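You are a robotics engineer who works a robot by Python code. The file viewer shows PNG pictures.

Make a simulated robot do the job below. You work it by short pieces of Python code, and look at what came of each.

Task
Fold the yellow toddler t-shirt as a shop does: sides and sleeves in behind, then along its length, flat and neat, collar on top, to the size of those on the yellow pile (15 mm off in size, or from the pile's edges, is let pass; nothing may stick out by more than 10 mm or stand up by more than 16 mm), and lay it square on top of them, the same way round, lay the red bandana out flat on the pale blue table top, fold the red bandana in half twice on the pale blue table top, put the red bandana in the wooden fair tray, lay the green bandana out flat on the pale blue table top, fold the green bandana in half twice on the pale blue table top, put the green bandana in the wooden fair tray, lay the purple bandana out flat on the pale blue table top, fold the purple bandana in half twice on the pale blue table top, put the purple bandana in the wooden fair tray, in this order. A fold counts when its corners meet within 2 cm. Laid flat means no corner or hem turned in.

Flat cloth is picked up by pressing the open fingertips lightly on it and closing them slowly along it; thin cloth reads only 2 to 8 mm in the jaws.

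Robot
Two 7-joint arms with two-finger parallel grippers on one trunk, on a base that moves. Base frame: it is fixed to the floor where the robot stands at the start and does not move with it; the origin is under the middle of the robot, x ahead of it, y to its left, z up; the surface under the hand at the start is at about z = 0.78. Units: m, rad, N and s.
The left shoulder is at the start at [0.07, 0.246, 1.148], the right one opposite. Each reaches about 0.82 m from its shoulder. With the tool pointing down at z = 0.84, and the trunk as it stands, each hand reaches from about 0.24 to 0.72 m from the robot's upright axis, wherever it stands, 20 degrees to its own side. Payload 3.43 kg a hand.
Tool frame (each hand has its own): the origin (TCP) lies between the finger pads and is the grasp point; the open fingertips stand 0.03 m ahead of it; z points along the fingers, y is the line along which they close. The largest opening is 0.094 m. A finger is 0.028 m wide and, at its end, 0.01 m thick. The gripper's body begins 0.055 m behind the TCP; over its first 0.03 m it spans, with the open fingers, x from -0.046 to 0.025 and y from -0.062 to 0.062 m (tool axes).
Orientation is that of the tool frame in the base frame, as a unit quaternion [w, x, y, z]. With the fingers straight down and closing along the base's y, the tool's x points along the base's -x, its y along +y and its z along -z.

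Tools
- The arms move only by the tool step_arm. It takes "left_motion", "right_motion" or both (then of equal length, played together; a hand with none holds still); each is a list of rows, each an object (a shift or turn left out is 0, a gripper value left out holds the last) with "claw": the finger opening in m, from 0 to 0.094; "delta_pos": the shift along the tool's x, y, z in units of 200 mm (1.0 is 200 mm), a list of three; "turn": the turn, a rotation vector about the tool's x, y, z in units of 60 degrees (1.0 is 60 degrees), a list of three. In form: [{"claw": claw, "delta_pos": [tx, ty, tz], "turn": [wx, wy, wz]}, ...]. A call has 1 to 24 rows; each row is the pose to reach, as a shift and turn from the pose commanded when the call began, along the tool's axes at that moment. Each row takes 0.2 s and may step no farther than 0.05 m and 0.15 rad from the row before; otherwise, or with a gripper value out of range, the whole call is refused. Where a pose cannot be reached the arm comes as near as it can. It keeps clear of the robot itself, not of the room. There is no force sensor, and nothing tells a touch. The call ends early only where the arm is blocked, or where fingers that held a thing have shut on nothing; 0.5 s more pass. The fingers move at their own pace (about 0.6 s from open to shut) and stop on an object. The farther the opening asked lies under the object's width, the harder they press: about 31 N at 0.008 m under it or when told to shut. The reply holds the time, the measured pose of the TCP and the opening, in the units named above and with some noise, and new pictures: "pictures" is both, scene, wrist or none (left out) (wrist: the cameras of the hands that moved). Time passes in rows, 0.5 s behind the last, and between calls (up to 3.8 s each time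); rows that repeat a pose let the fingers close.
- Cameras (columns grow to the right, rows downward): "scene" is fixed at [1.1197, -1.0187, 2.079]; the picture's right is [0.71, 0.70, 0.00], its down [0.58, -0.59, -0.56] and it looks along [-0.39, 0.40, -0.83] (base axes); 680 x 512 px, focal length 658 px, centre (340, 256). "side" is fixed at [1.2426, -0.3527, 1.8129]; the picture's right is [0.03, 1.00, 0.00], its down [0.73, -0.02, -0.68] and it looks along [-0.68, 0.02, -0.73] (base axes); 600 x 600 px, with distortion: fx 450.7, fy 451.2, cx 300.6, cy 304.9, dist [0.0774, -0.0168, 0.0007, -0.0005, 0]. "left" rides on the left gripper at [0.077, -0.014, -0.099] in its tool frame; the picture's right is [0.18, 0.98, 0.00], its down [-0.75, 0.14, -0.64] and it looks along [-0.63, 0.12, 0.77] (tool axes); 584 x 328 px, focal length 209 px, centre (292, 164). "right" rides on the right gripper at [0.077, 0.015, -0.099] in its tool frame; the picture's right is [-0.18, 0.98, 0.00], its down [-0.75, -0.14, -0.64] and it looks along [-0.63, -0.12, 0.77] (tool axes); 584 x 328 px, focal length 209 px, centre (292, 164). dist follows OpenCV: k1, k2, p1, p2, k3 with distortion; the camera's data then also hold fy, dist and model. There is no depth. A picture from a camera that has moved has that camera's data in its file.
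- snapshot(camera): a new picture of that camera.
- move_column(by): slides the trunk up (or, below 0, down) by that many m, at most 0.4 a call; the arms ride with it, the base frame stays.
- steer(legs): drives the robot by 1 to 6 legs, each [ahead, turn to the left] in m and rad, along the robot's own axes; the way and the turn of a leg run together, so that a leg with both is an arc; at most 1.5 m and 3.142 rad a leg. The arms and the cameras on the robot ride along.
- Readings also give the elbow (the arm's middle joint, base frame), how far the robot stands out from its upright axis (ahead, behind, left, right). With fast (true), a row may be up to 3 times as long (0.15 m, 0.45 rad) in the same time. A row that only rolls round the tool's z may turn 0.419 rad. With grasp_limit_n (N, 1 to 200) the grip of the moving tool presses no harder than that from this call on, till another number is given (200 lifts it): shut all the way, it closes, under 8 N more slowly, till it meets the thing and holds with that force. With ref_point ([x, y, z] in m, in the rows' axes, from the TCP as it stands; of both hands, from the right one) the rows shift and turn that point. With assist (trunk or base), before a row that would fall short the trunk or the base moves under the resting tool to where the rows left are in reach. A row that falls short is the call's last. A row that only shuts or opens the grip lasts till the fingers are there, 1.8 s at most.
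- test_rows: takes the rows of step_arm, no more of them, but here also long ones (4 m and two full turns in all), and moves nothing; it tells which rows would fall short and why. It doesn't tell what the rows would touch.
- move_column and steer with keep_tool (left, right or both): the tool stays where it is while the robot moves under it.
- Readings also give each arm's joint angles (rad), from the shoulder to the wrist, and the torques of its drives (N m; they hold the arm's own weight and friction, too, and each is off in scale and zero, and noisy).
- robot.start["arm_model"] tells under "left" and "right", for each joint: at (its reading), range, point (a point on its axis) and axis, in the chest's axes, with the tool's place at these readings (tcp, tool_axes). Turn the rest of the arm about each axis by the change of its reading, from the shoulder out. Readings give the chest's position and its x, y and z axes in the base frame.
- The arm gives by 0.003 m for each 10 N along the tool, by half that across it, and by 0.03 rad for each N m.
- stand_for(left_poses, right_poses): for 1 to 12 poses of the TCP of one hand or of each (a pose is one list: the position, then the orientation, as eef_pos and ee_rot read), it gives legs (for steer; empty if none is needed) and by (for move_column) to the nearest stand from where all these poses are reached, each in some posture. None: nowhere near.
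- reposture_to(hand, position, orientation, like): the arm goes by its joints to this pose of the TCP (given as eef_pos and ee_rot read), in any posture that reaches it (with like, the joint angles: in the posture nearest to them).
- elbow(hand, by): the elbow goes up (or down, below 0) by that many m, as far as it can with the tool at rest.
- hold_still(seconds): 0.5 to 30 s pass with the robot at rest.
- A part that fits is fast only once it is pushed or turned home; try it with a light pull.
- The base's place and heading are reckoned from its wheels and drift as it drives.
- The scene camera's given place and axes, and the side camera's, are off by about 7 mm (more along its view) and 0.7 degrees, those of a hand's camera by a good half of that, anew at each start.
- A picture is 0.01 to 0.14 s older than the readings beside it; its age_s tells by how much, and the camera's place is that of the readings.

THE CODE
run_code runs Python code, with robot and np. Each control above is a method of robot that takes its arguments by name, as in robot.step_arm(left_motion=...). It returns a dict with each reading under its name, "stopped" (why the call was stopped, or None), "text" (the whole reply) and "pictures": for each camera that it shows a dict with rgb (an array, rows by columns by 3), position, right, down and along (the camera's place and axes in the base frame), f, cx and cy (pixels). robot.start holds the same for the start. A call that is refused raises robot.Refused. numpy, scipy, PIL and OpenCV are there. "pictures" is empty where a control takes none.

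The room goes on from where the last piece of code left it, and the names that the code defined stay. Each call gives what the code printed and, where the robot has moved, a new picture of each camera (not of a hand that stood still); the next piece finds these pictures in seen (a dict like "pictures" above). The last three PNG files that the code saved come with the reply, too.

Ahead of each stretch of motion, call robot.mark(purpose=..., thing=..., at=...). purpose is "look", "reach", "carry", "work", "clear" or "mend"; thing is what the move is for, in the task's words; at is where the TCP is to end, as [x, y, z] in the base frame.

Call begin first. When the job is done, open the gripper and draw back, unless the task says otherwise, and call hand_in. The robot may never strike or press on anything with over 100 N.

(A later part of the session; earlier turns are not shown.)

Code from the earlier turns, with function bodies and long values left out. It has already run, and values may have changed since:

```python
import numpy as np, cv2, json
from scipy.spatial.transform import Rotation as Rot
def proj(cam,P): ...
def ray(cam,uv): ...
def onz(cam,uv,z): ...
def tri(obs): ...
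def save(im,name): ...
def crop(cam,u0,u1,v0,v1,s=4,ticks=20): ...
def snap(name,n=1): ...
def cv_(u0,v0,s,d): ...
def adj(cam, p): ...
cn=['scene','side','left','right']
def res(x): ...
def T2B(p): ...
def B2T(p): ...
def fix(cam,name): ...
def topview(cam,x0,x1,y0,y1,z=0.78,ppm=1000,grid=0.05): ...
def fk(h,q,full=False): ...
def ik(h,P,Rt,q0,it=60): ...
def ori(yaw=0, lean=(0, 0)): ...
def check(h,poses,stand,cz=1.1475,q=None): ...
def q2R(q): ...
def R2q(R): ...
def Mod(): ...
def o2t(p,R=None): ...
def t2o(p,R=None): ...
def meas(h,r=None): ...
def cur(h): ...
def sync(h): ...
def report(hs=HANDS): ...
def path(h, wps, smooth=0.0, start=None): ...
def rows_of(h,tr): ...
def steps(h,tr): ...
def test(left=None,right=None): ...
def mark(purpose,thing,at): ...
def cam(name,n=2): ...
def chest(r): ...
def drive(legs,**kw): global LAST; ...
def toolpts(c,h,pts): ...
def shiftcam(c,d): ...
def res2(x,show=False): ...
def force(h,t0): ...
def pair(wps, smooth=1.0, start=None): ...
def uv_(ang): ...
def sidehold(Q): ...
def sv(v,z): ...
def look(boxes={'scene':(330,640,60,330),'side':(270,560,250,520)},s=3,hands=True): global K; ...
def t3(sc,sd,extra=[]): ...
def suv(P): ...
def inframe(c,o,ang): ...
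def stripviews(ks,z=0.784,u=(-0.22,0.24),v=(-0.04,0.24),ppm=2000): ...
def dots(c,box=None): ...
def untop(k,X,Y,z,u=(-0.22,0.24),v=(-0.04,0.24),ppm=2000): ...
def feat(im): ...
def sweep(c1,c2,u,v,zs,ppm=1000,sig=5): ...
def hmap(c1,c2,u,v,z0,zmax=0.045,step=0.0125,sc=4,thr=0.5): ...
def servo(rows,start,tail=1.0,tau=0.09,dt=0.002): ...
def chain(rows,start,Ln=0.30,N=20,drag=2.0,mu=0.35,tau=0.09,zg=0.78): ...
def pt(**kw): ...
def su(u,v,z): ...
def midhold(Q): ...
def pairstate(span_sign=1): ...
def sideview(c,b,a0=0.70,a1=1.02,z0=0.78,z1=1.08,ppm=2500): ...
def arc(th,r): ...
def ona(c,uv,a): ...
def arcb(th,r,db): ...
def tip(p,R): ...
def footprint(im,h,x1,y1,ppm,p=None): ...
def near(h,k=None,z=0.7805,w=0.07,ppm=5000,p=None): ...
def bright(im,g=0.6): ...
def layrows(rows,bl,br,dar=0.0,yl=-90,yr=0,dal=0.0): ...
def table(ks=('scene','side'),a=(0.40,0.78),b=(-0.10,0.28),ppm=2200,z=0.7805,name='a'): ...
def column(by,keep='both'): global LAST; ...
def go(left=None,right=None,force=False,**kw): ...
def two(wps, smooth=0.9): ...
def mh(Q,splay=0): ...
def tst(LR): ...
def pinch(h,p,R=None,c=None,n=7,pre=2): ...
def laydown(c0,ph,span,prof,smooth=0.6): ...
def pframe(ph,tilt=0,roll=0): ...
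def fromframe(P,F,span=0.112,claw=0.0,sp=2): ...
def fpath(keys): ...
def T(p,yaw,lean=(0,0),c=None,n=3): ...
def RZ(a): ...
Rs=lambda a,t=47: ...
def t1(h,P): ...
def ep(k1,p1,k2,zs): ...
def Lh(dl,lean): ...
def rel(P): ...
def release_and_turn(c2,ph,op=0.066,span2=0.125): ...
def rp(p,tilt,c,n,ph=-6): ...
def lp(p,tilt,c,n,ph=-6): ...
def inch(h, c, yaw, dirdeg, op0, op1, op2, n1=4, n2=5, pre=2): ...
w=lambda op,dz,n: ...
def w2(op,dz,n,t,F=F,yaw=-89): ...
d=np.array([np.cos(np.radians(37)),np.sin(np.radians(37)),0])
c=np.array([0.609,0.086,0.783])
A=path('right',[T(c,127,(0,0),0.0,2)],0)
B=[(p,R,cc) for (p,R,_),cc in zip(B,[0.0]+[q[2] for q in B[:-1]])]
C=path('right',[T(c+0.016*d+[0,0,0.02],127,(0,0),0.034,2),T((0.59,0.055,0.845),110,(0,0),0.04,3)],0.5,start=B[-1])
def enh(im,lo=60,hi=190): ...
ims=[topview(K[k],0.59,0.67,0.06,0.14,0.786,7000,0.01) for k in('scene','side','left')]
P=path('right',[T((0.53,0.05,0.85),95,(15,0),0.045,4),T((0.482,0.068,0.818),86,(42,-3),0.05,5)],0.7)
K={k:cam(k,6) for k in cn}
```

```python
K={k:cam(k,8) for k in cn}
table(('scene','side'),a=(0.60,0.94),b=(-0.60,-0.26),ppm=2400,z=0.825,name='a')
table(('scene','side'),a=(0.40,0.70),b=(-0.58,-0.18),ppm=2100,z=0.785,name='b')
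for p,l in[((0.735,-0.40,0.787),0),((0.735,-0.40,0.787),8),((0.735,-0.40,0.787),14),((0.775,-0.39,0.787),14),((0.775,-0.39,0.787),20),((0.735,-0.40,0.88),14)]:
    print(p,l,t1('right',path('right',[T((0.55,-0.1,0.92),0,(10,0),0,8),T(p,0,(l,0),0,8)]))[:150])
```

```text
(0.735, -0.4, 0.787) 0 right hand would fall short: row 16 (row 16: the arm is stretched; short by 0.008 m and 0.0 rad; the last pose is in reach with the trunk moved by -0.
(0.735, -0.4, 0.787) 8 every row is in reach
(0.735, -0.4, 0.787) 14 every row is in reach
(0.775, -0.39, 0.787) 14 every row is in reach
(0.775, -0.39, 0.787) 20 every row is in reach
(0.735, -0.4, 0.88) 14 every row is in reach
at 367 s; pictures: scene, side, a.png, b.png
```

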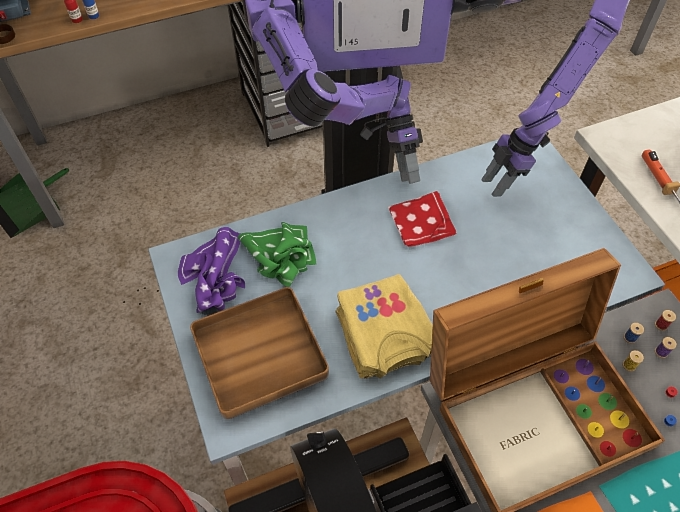

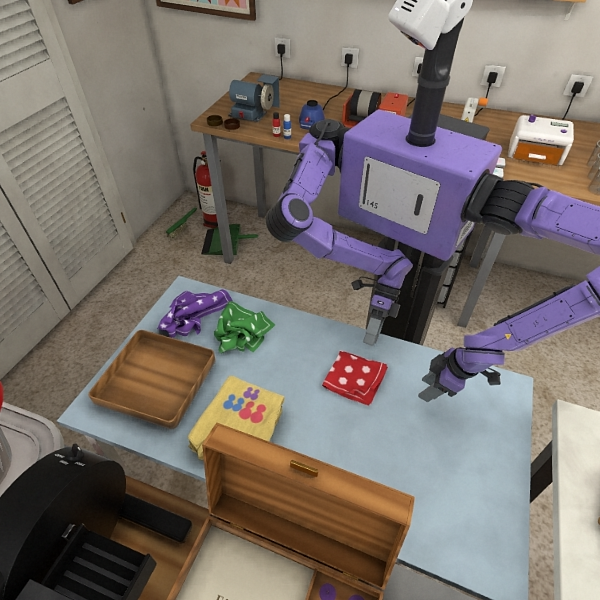

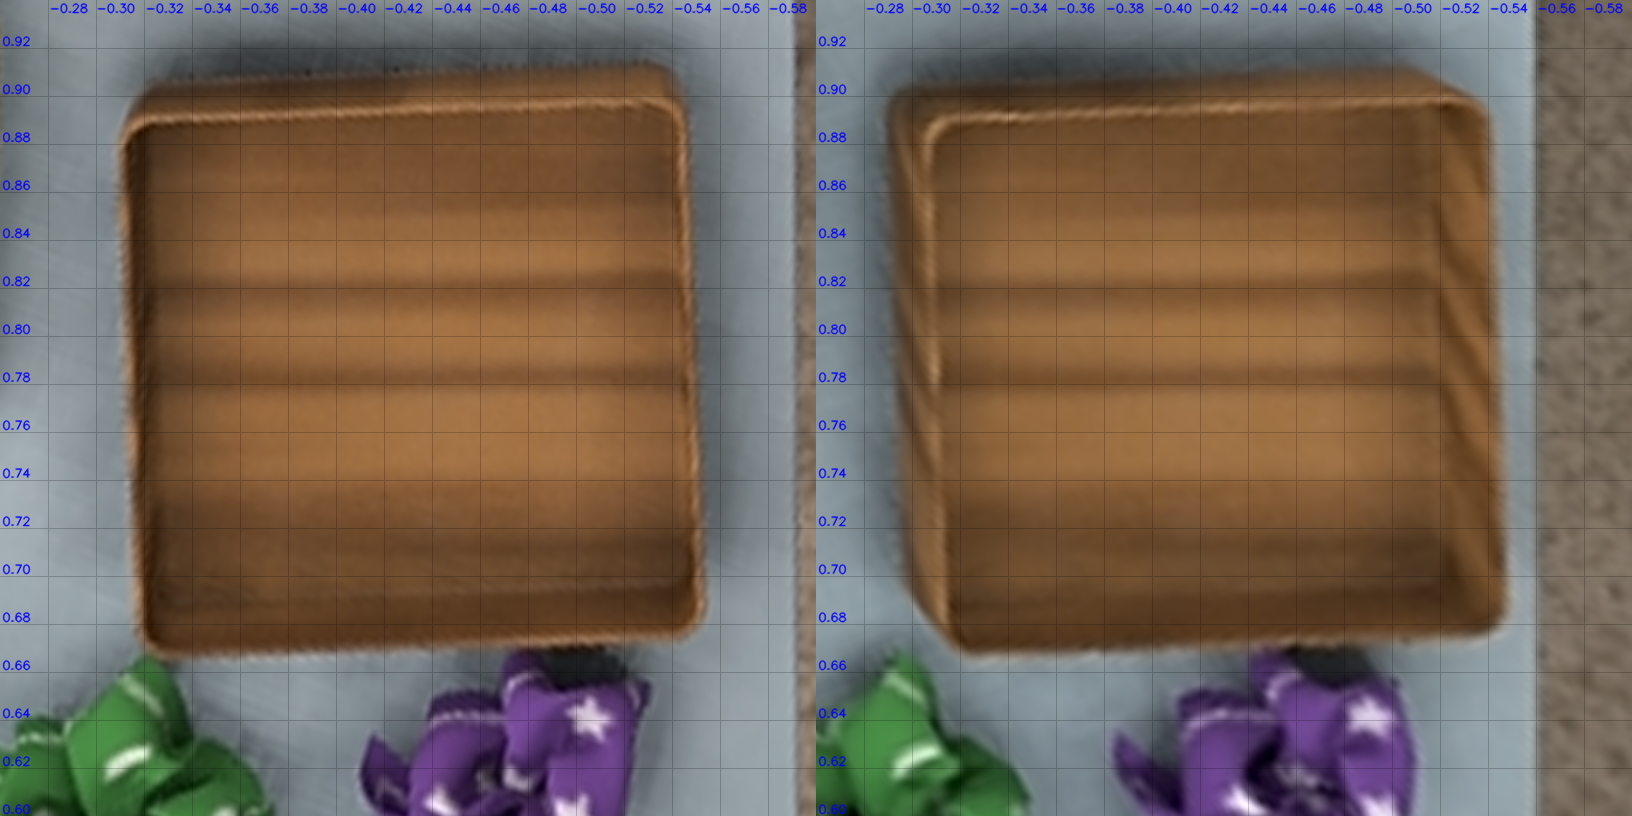

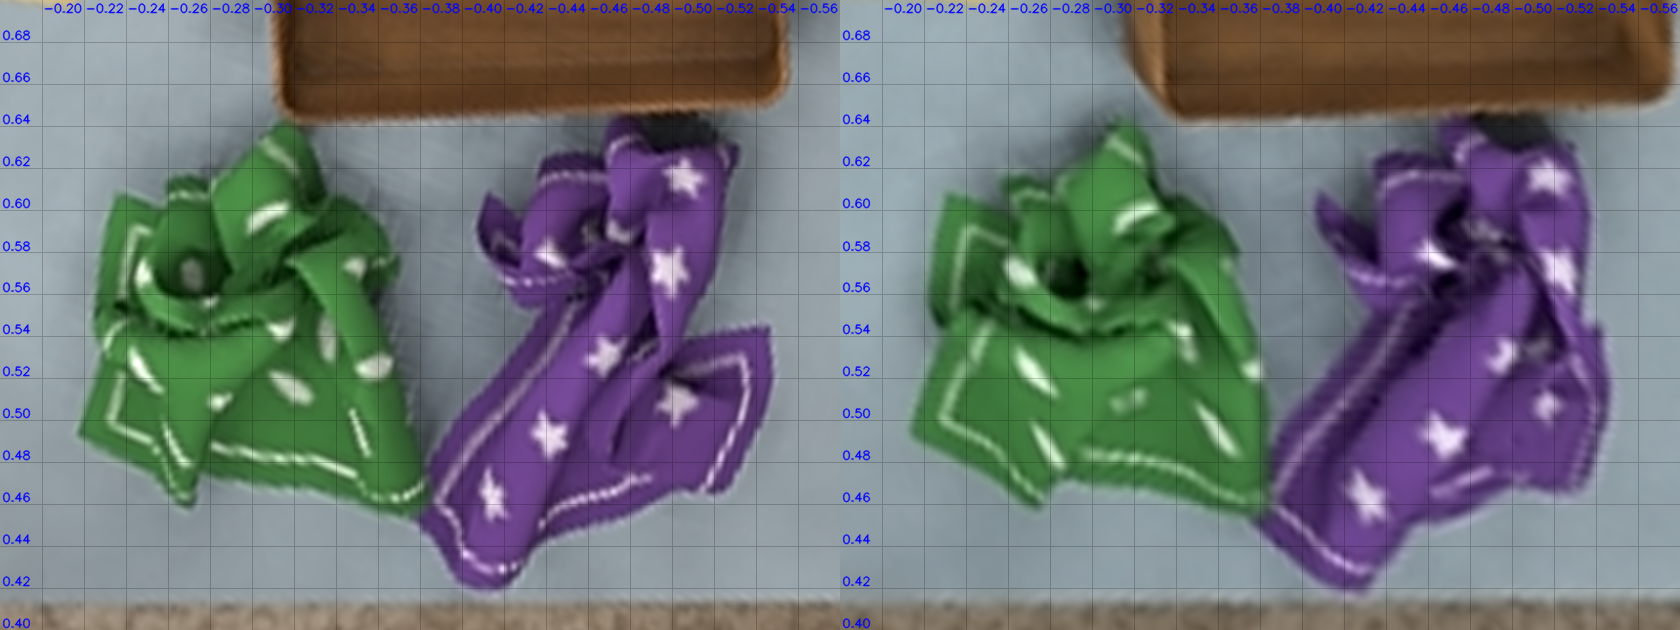

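```python
c=np.array([0.545,0.064,0.7812])
P=path('right',[T((0.52,0.066,0.826),60,(16,0),0.055,4),T((0.541,0.064,0.815),20,(6,0),0.056,5),T(c+[0,0,0.012],-4,(4,0),0.056,3)],0.6)
P2=path('right',[T(c,-4,(4,0),0.056,2),T(c,-4,(4,0),0.056,1),T(c,-4,(4,0),0.0,9),T(c,-4,(4,0),0.0,1)],0,start=P[-1])
def chk(h,P):
    p,R,c=cur(h);m=[0,0]
    for q in P:
        m[0]=max(m[0],np.linalg.norm(q[0]-p));m[1]=max(m[1],Rot.from_matrix(q[1]@R.T).magnitude());p,R=q[0],q[1]
    return np.round(m,3)
print(chk('right',P+P2))
P=path('right',[T((0.52,0.066,0.826),58,(20,0),0.055,5),T((0.541,0.064,0.815),18,(7,0),0.056,5),T(c+[0,0,0.012],-4,(4,0),0.056,3)],0.6)
print(chk('right',P+P2),t1('right',P+P2))
```

```text
[0.013 0.162]
[0.01  0.147] every row is in reach
at 367 s; pictures: scene, side
```

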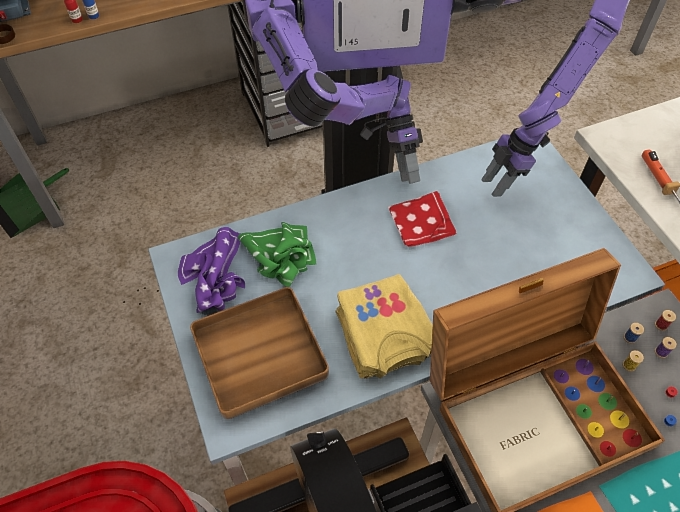

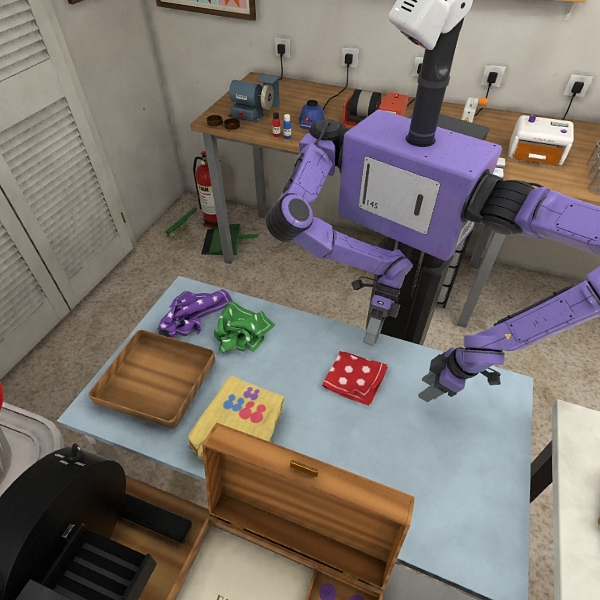

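```python
P2=path('right',[T(c,-4,(4,0),0.056,2),T(c,-4,(4,0),0.056,1),T(c,-4,(4,0),0.032,4)],0,start=P[-1])
mark('reach','red bandana',P2[-1][0]);go(right=P+P2);report()
K={k:cam(k,4) for k in cn}
save(np.vstack([bright(crop(K['right'],150,434,20,200,5)),bright(crop(K['left'],150,434,100,200,5))]),'b')
table(('scene','side','right'),a=(0.48,0.70),b=(-0.04,0.16),ppm=2800,z=0.783)
```

```text
right at [0.5428 0.0638 0.8127] off mm [-0.1 -0.2  1.6] rot [-0.    -0.001 -0.007] grip 0.0304 q [ 1.31  0.04  1.21  1.61 -1.52 -1.44  1.91]
left at [0.5902 0.2466 0.8635] off mm [0.2 0.4 0.7] rot [ 0.001 -0.002 -0.001] grip 0.04 q [ 2.44  1.13 -0.02  2.24 -1.32 -0.5  -0.52]
right at [0.5428 0.0638 0.8127] off mm [-0.1 -0.2  1.6] rot [-0.    -0.001 -0.007] grip 0.0304 q [ 1.31  0.04  1.21  1.61 -1.52 -1.44  1.91]
at 372 s; pictures: scene, right, side, b.png, a.png
```

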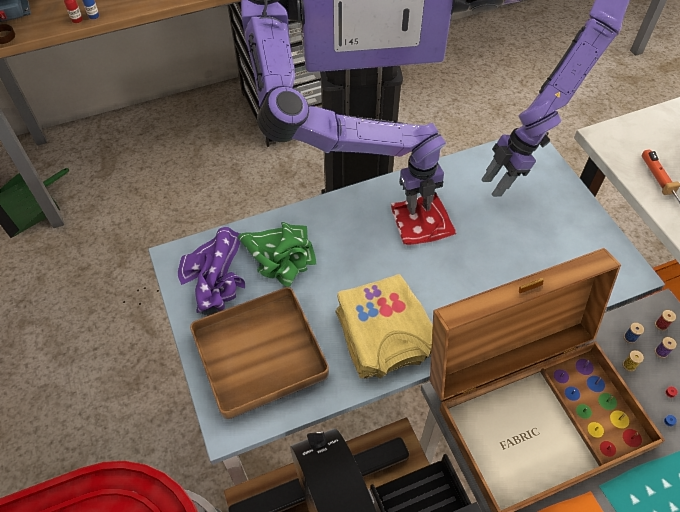

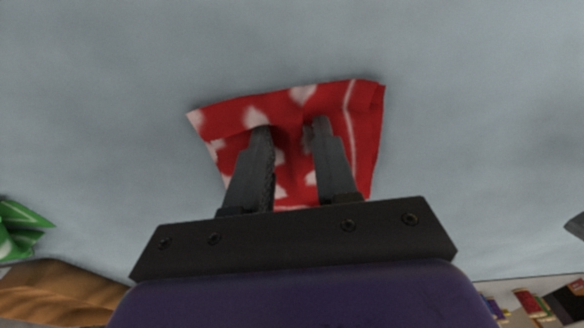

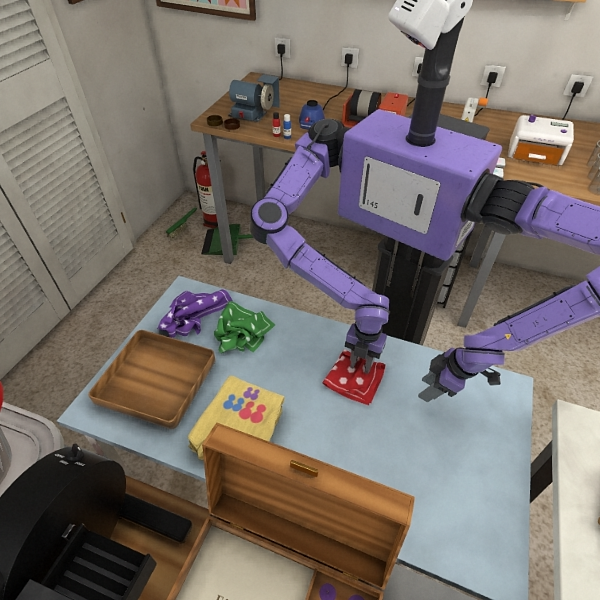

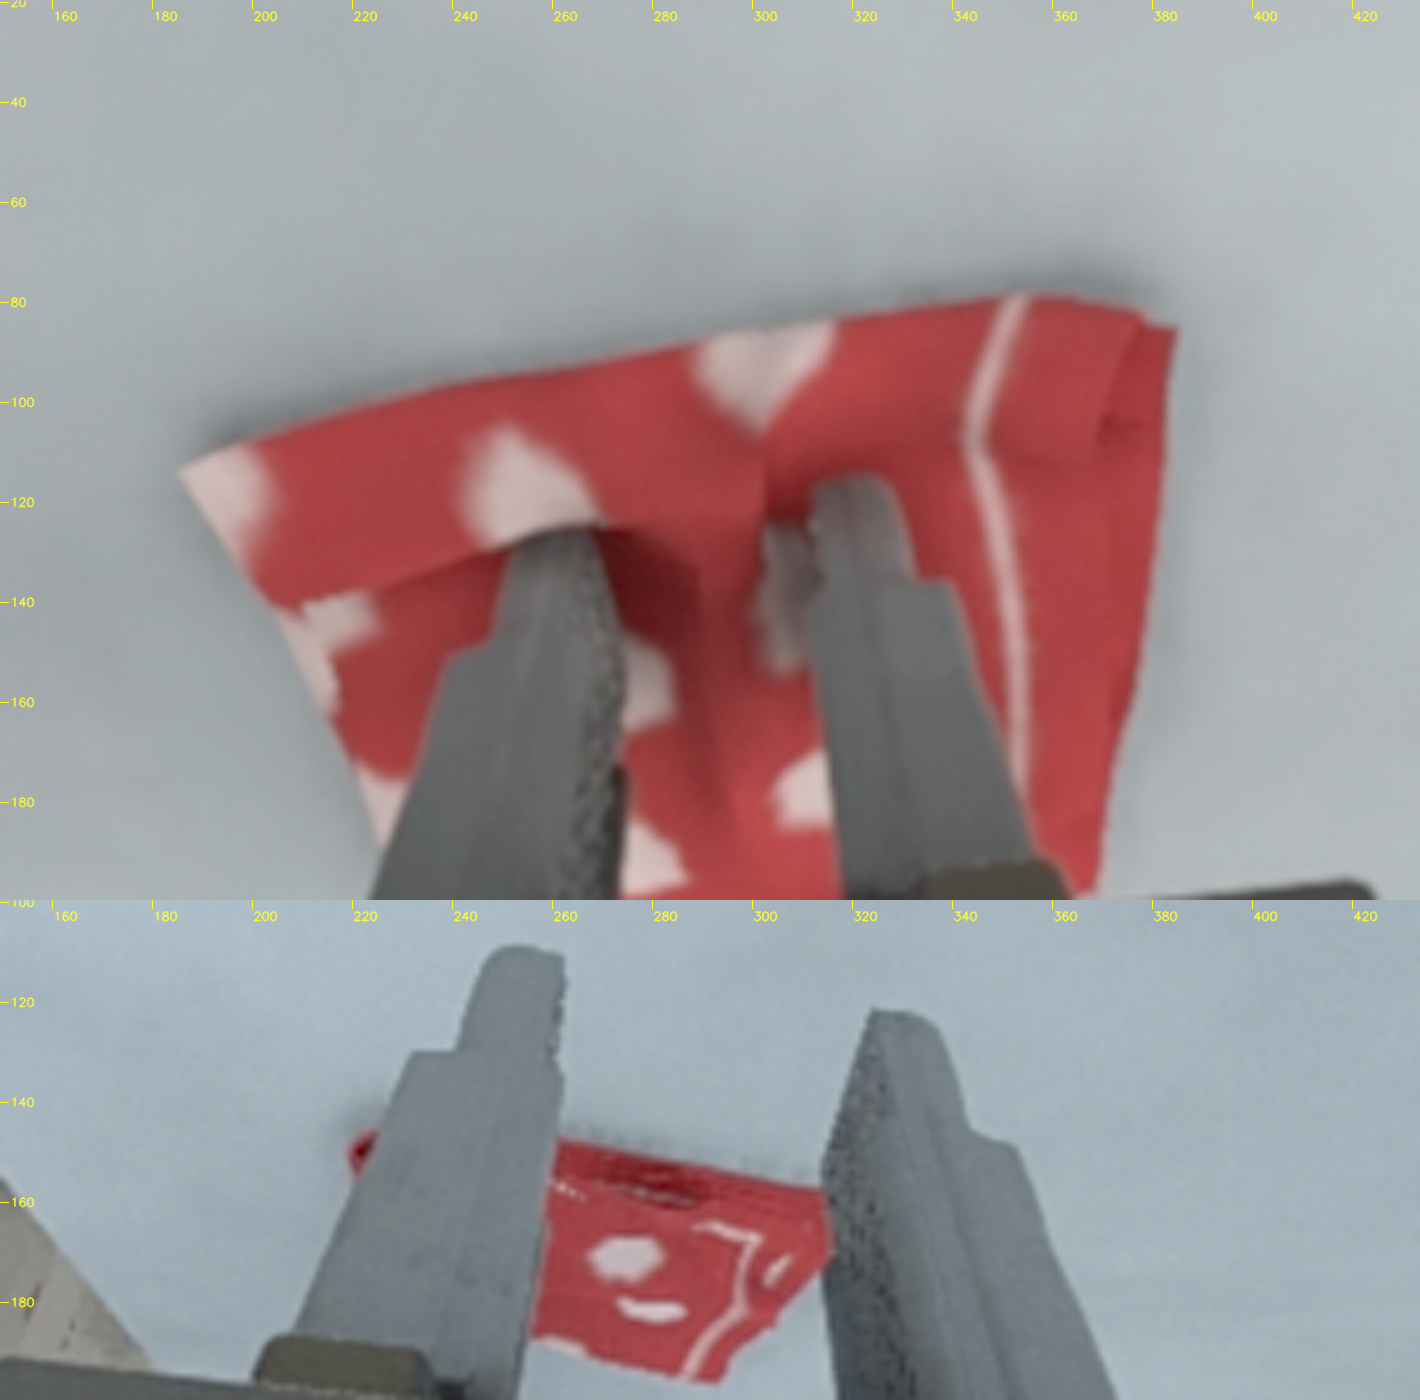

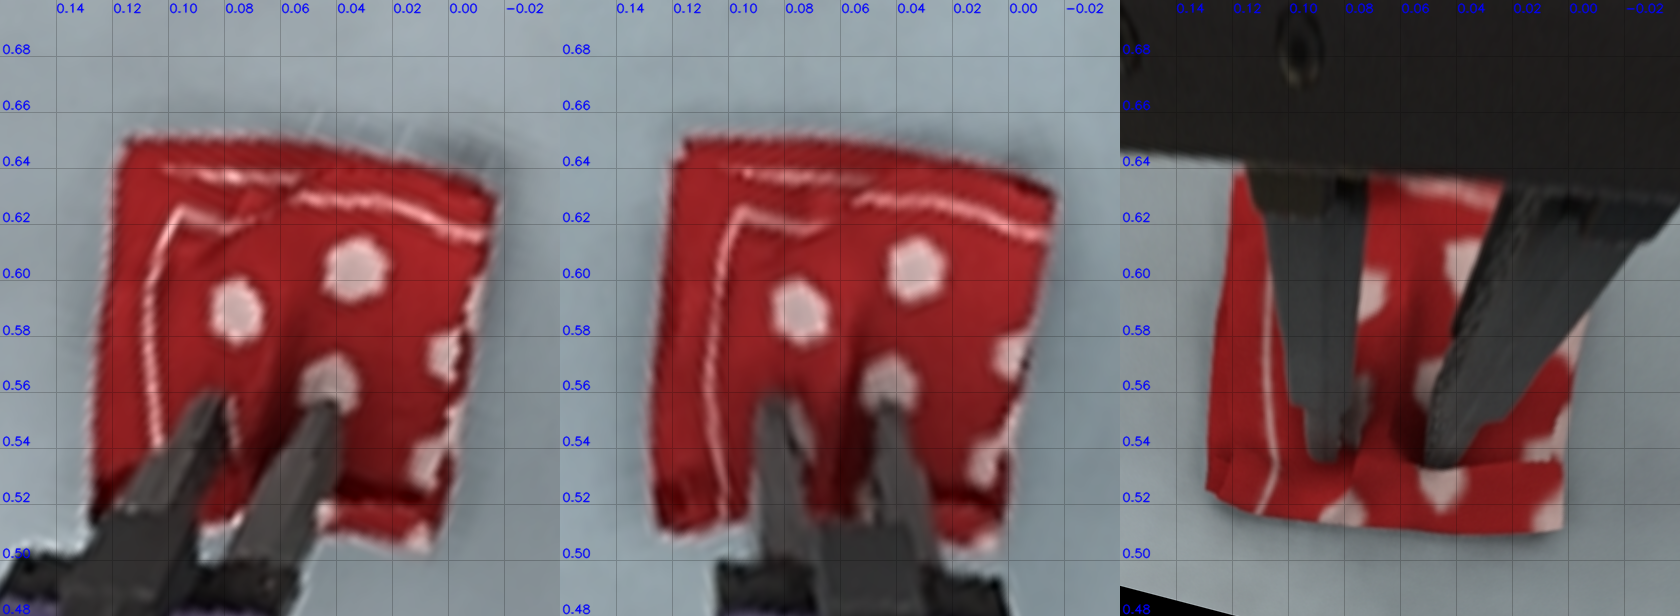

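```python
c2=np.array([0.520,0.057,0.7792])
P=path('right',[T(c,-4,(4,0),0.057,4),T(c,-4,(4,0),0.057,1),T(c+[-0.002,0,0.017],-4,(4,0),0.057,2),T(c2+[0,0,0.02],-4,(2,0),0.054,2),T(c2,-4,(2,0),0.054,3),T(c2,-4,(2,0),0.054,1),T(c2,-4,(2,0),0.03,4)],0)
mark('mend','red bandana',P[-1][0]);go(right=P);report()
K={k:cam(k,4) for k in cn}
save(np.vstack([bright(crop(K['right'],150,434,40,220,5)),bright(crop(K['left'],150,434,100,200,5))]),'b')
table(('scene','side','right'),a=(0.48,0.70),b=(-0.04,0.16),ppm=2800,z=0.783)
```

```text
right at [0.5191 0.0569 0.8124] off mm [ 0.1 -0.1  3.2] rot [-0.005  0.002 -0.003] grip 0.0293 q [ 1.32  0.07  1.19  1.68 -1.5  -1.44  1.94]
left at [0.5899 0.2464 0.8636] off mm [-0.1  0.2  0.8] rot [ 0.001 -0.002 -0.001] grip 0.04 q [ 2.44  1.13 -0.01  2.24 -1.33 -0.5  -0.52]
right at [0.5191 0.0569 0.8124] off mm [ 0.1 -0.1  3.2] rot [-0.005  0.002 -0.003] grip 0.0293 q [ 1.32  0.07  1.19  1.68 -1.5  -1.44  1.94]
at 387 s; pictures: scene, right, side, b.png, a.png
```

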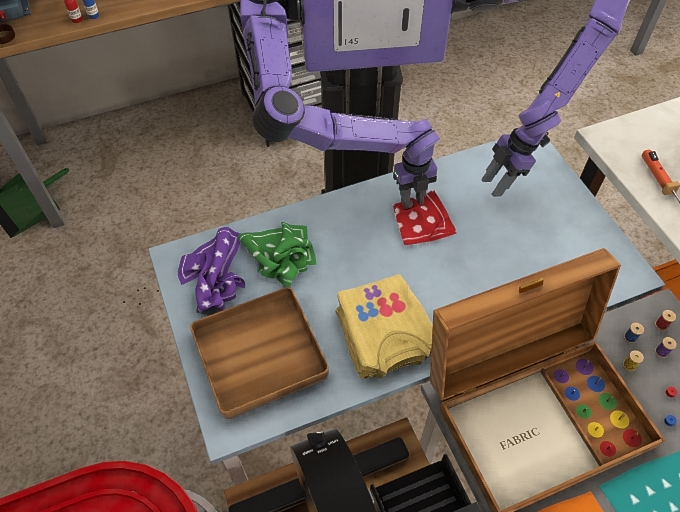

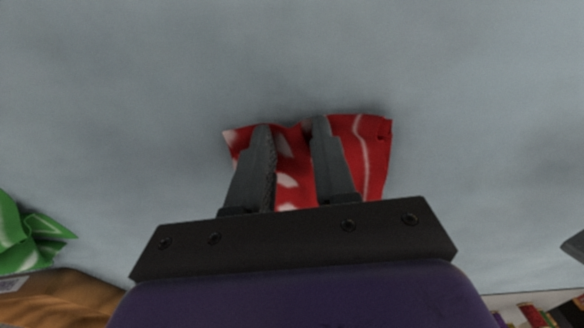

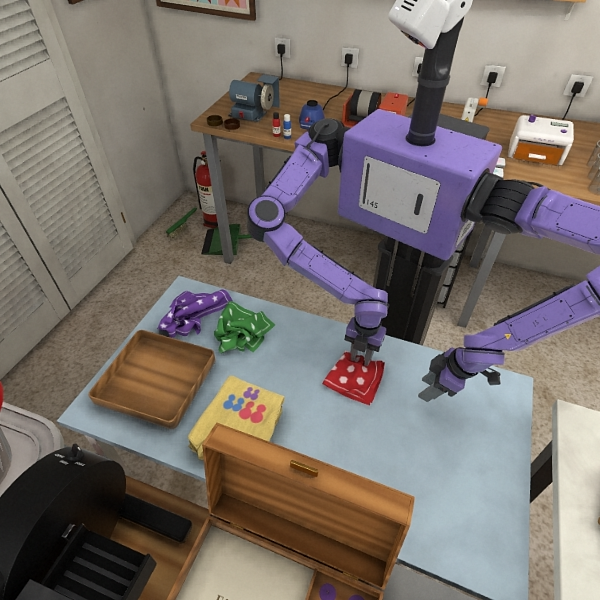

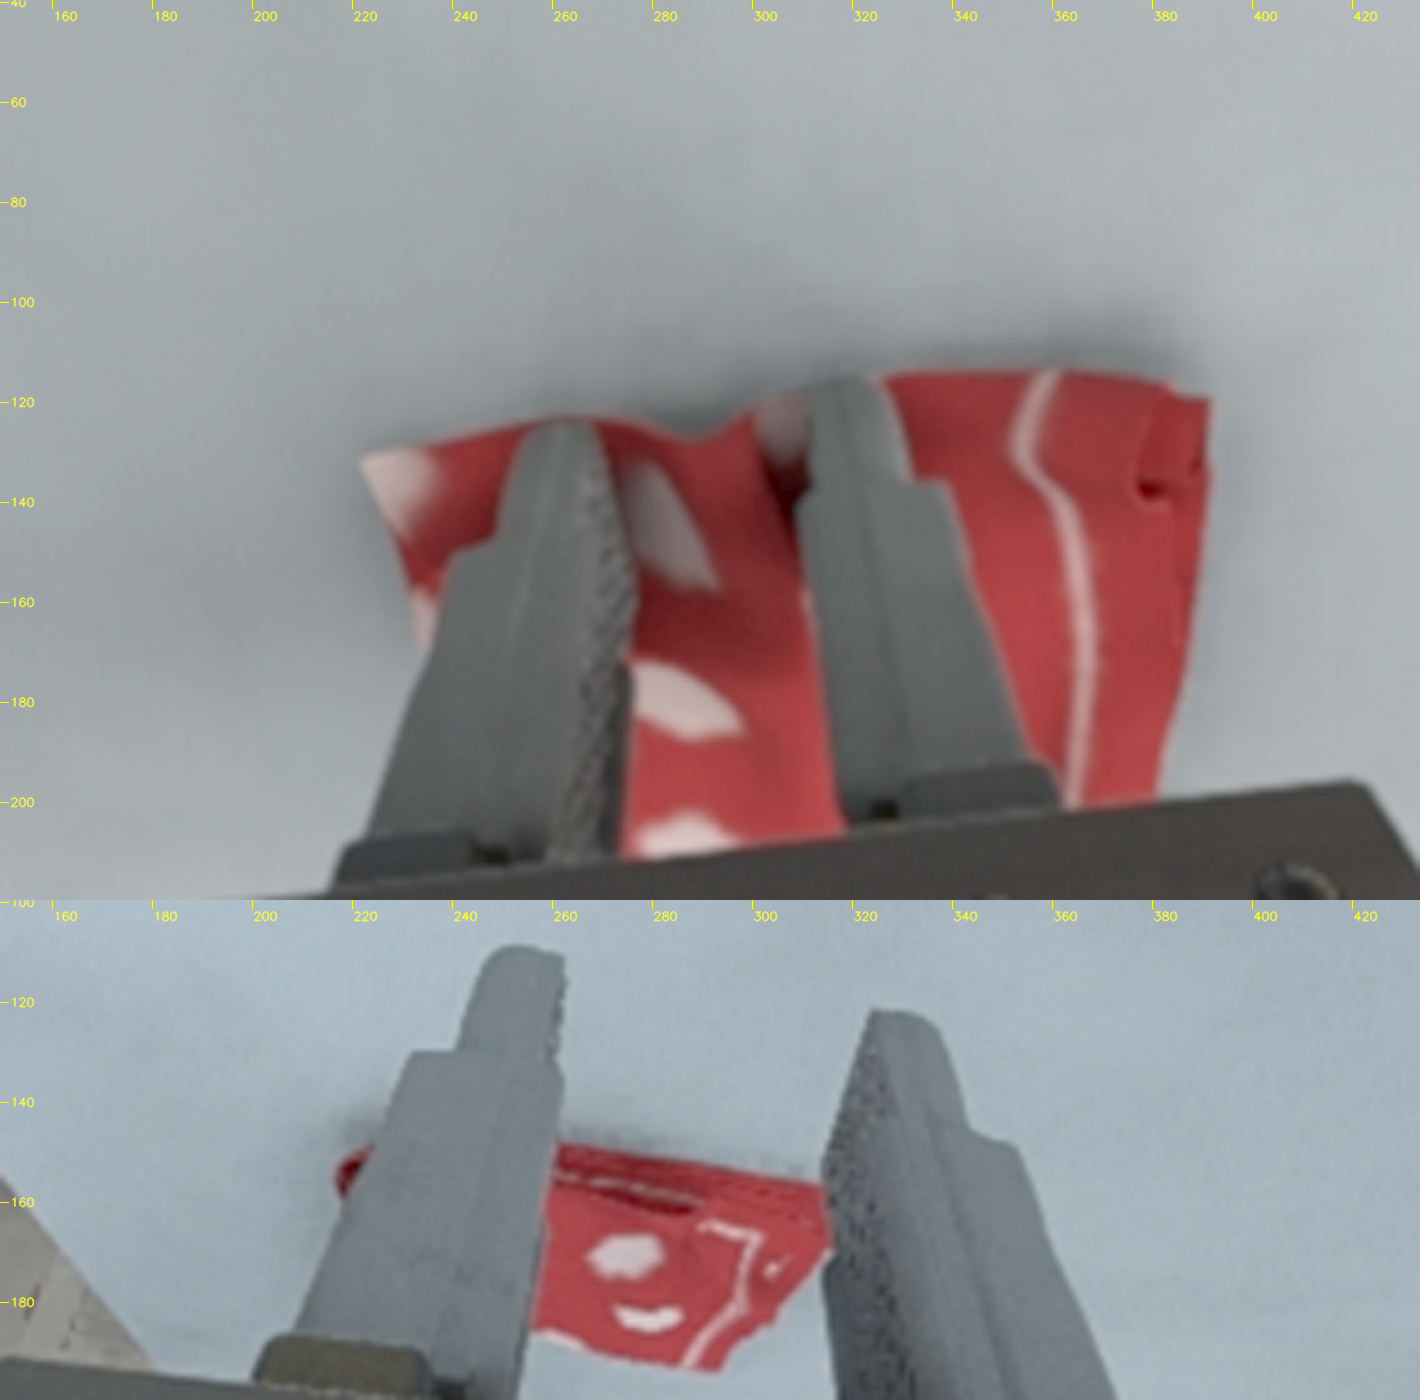

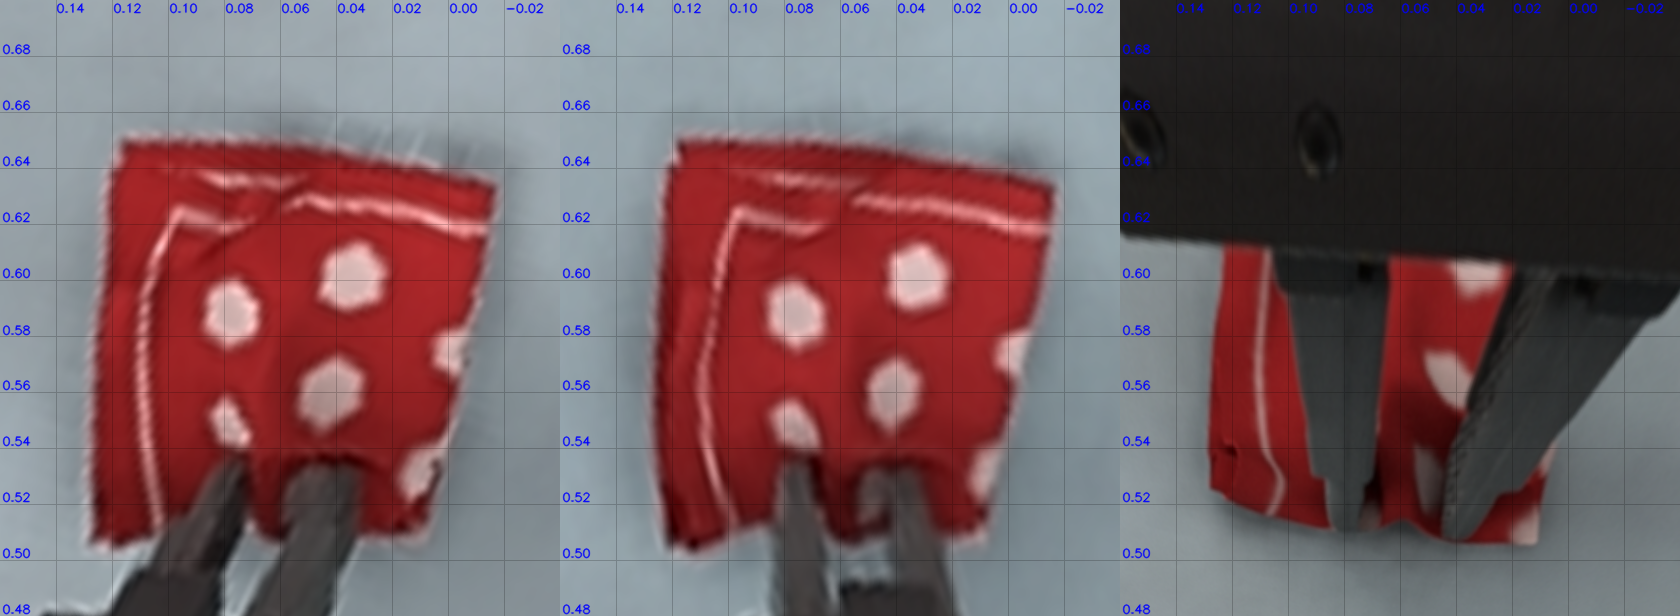

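```python
P=path('right',[T(c2,-4,(2,0),0.0,6),T(c2,-4,(2,0),0.0,1),T(c2+[0.004,0,0.035],-4,(4,0),0.0,3)],0)
mark('carry','red bandana',P[-1][0]);go(right=P);report()
K={k:cam(k,4) for k in cn}
save(np.vstack([bright(crop(K['right'],150,434,40,220,5)),bright(crop(K['left'],150,434,100,220,5))]),'b')
table(('scene','side'),a=(0.46,0.70),b=(-0.04,0.16),ppm=3200,z=0.783)
```

```text
right at [0.522  0.0567 0.8446] off mm [ 0.1 -0.3  0.5] rot [-0.    -0.001 -0.005] grip 0.0049 q [ 1.39  0.09  1.23  1.77 -1.48 -1.49  2.  ]
left at [0.5902 0.2465 0.8636] off mm [0.2 0.3 0.8] rot [ 0.001 -0.002 -0.001] grip 0.04 q [ 2.45  1.13 -0.02  2.24 -1.32 -0.51 -0.52]
right at [0.522  0.0567 0.8446] off mm [ 0.1 -0.3  0.5] rot [-0.    -0.001 -0.005] grip 0.0049 q [ 1.39  0.09  1.23  1.77 -1.48 -1.49  2.  ]
at 395 s; pictures: scene, right, side, b.png, a.png
```

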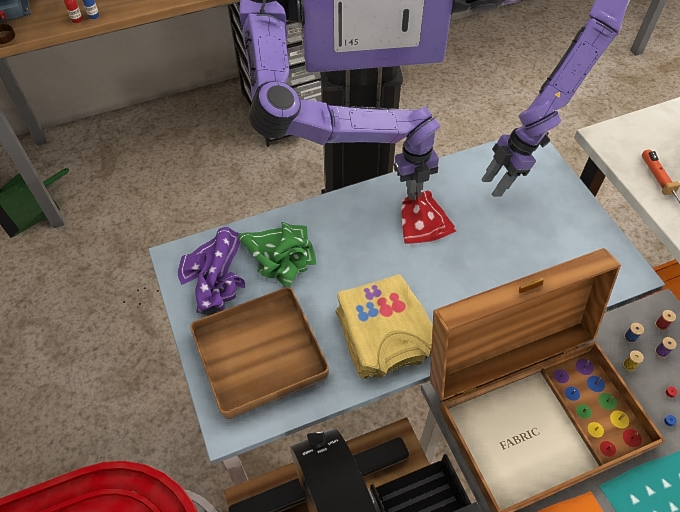

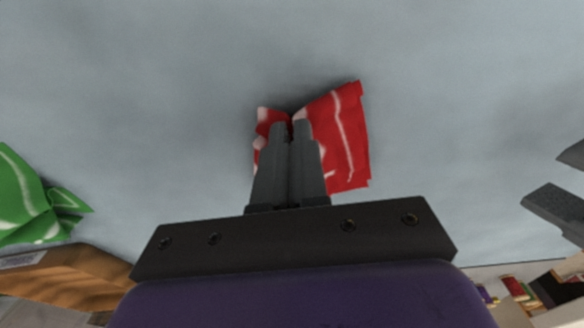

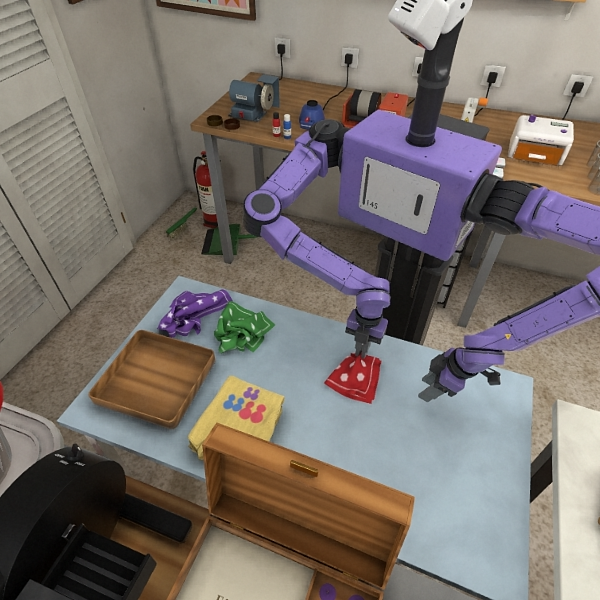

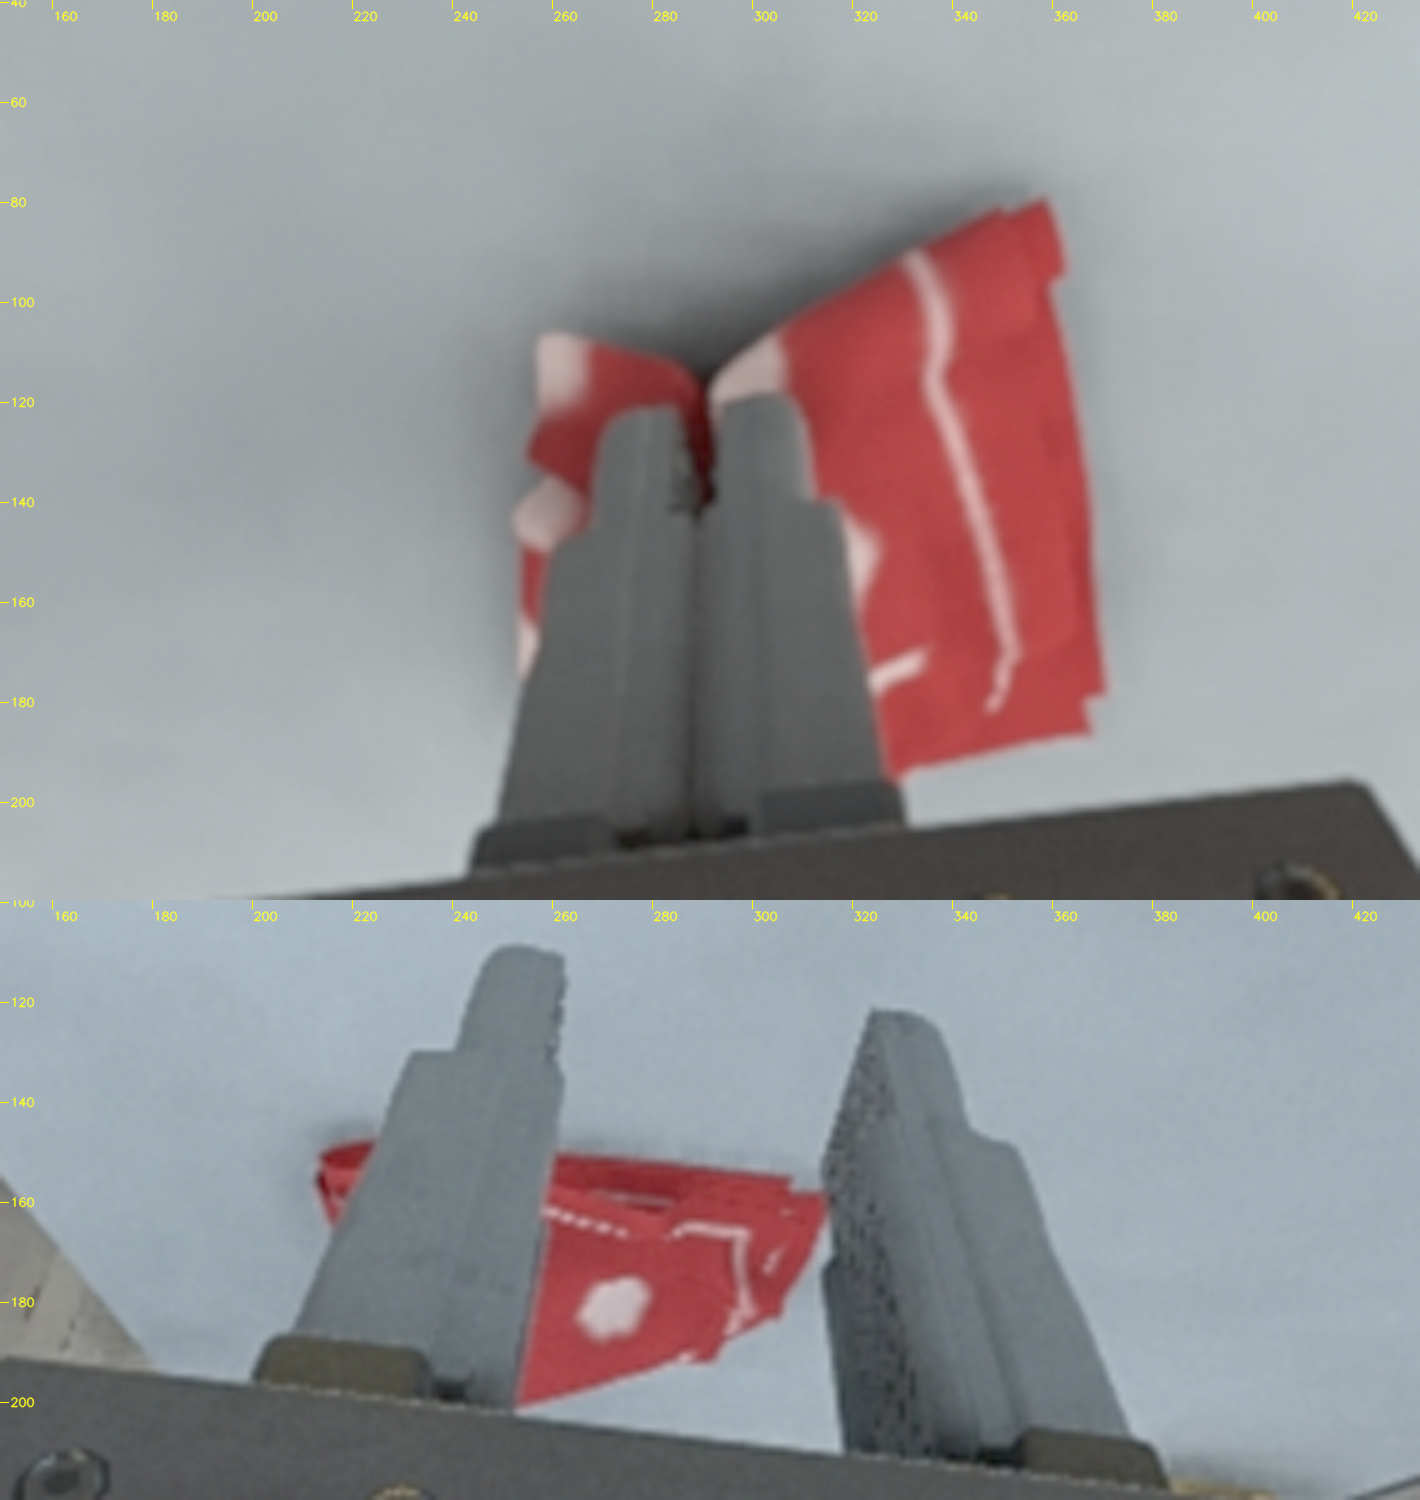

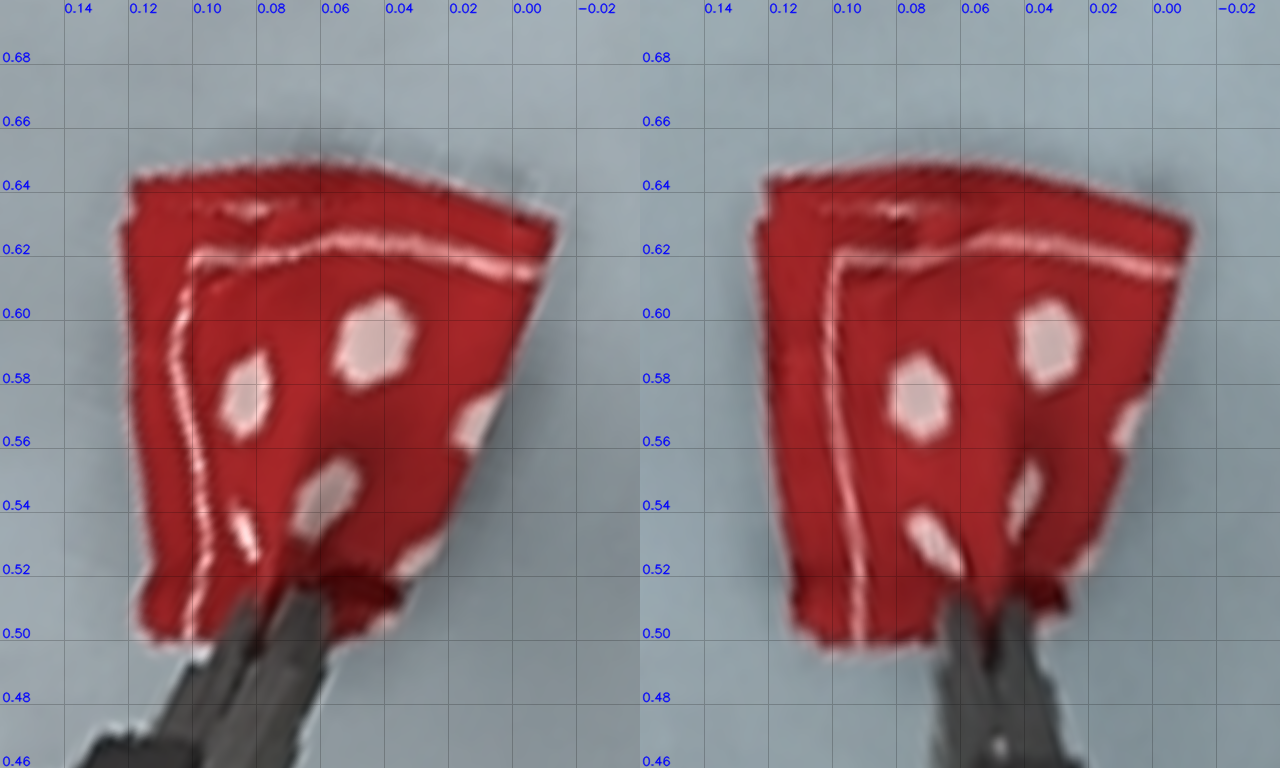

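```python
P=path('right',[T((0.55,0.05,0.90),-4,(14,0),0.0,4),T((0.575,-0.04,0.955),-3,(20,0),0.0,4),T((0.64,-0.27,0.965),0,(20,0),0.0,8),T((0.735,-0.395,0.94),2,(22,0),0.0,6)],1.0)
print(chk('right',P),t1('right',P))
mark('carry','red bandana',P[-1][0]);go(right=P);report()
K={k:cam(k,4) for k in cn}
u0,v0=proj(K['side'],[0.77,-0.40,0.87]).astype(int);u1,v1=proj(K['scene'],[0.77,-0.40,0.87]).astype(int)
save(np.hstack([crop(K['side'],u0-70,u0+70,v0-70,v0+70,6),crop(K['scene'],u1-80,u1+80,v1-70,v1+70,6)]),'a')
save(bright(crop(K['right'],100,484,0,220,4)),'b')
```

```text
[0.03  0.044] every row is in reach
right at [ 0.7218 -0.3955  0.9687] off mm [-2.  -0.5  0.9] rot [-0.001  0.004 -0.008] grip 0.0049 q [ 1.52  0.87  1.46  1.34 -1.32 -1.23  0.54]
left at [0.5902 0.2464 0.8635] off mm [0.2 0.2 0.7] rot [ 0.004 -0.002 -0.001] grip 0.04 q [ 2.44  1.13 -0.02  2.24 -1.33 -0.5  -0.52]
right at [ 0.7218 -0.3955  0.9687] off mm [-2.  -0.5  0.9] rot [-0.001  0.004 -0.008] grip 0.0049 q [ 1.52  0.87  1.46  1.34 -1.32 -1.23  0.54]
at 402 s; pictures: scene, right, side, a.png, b.png
```

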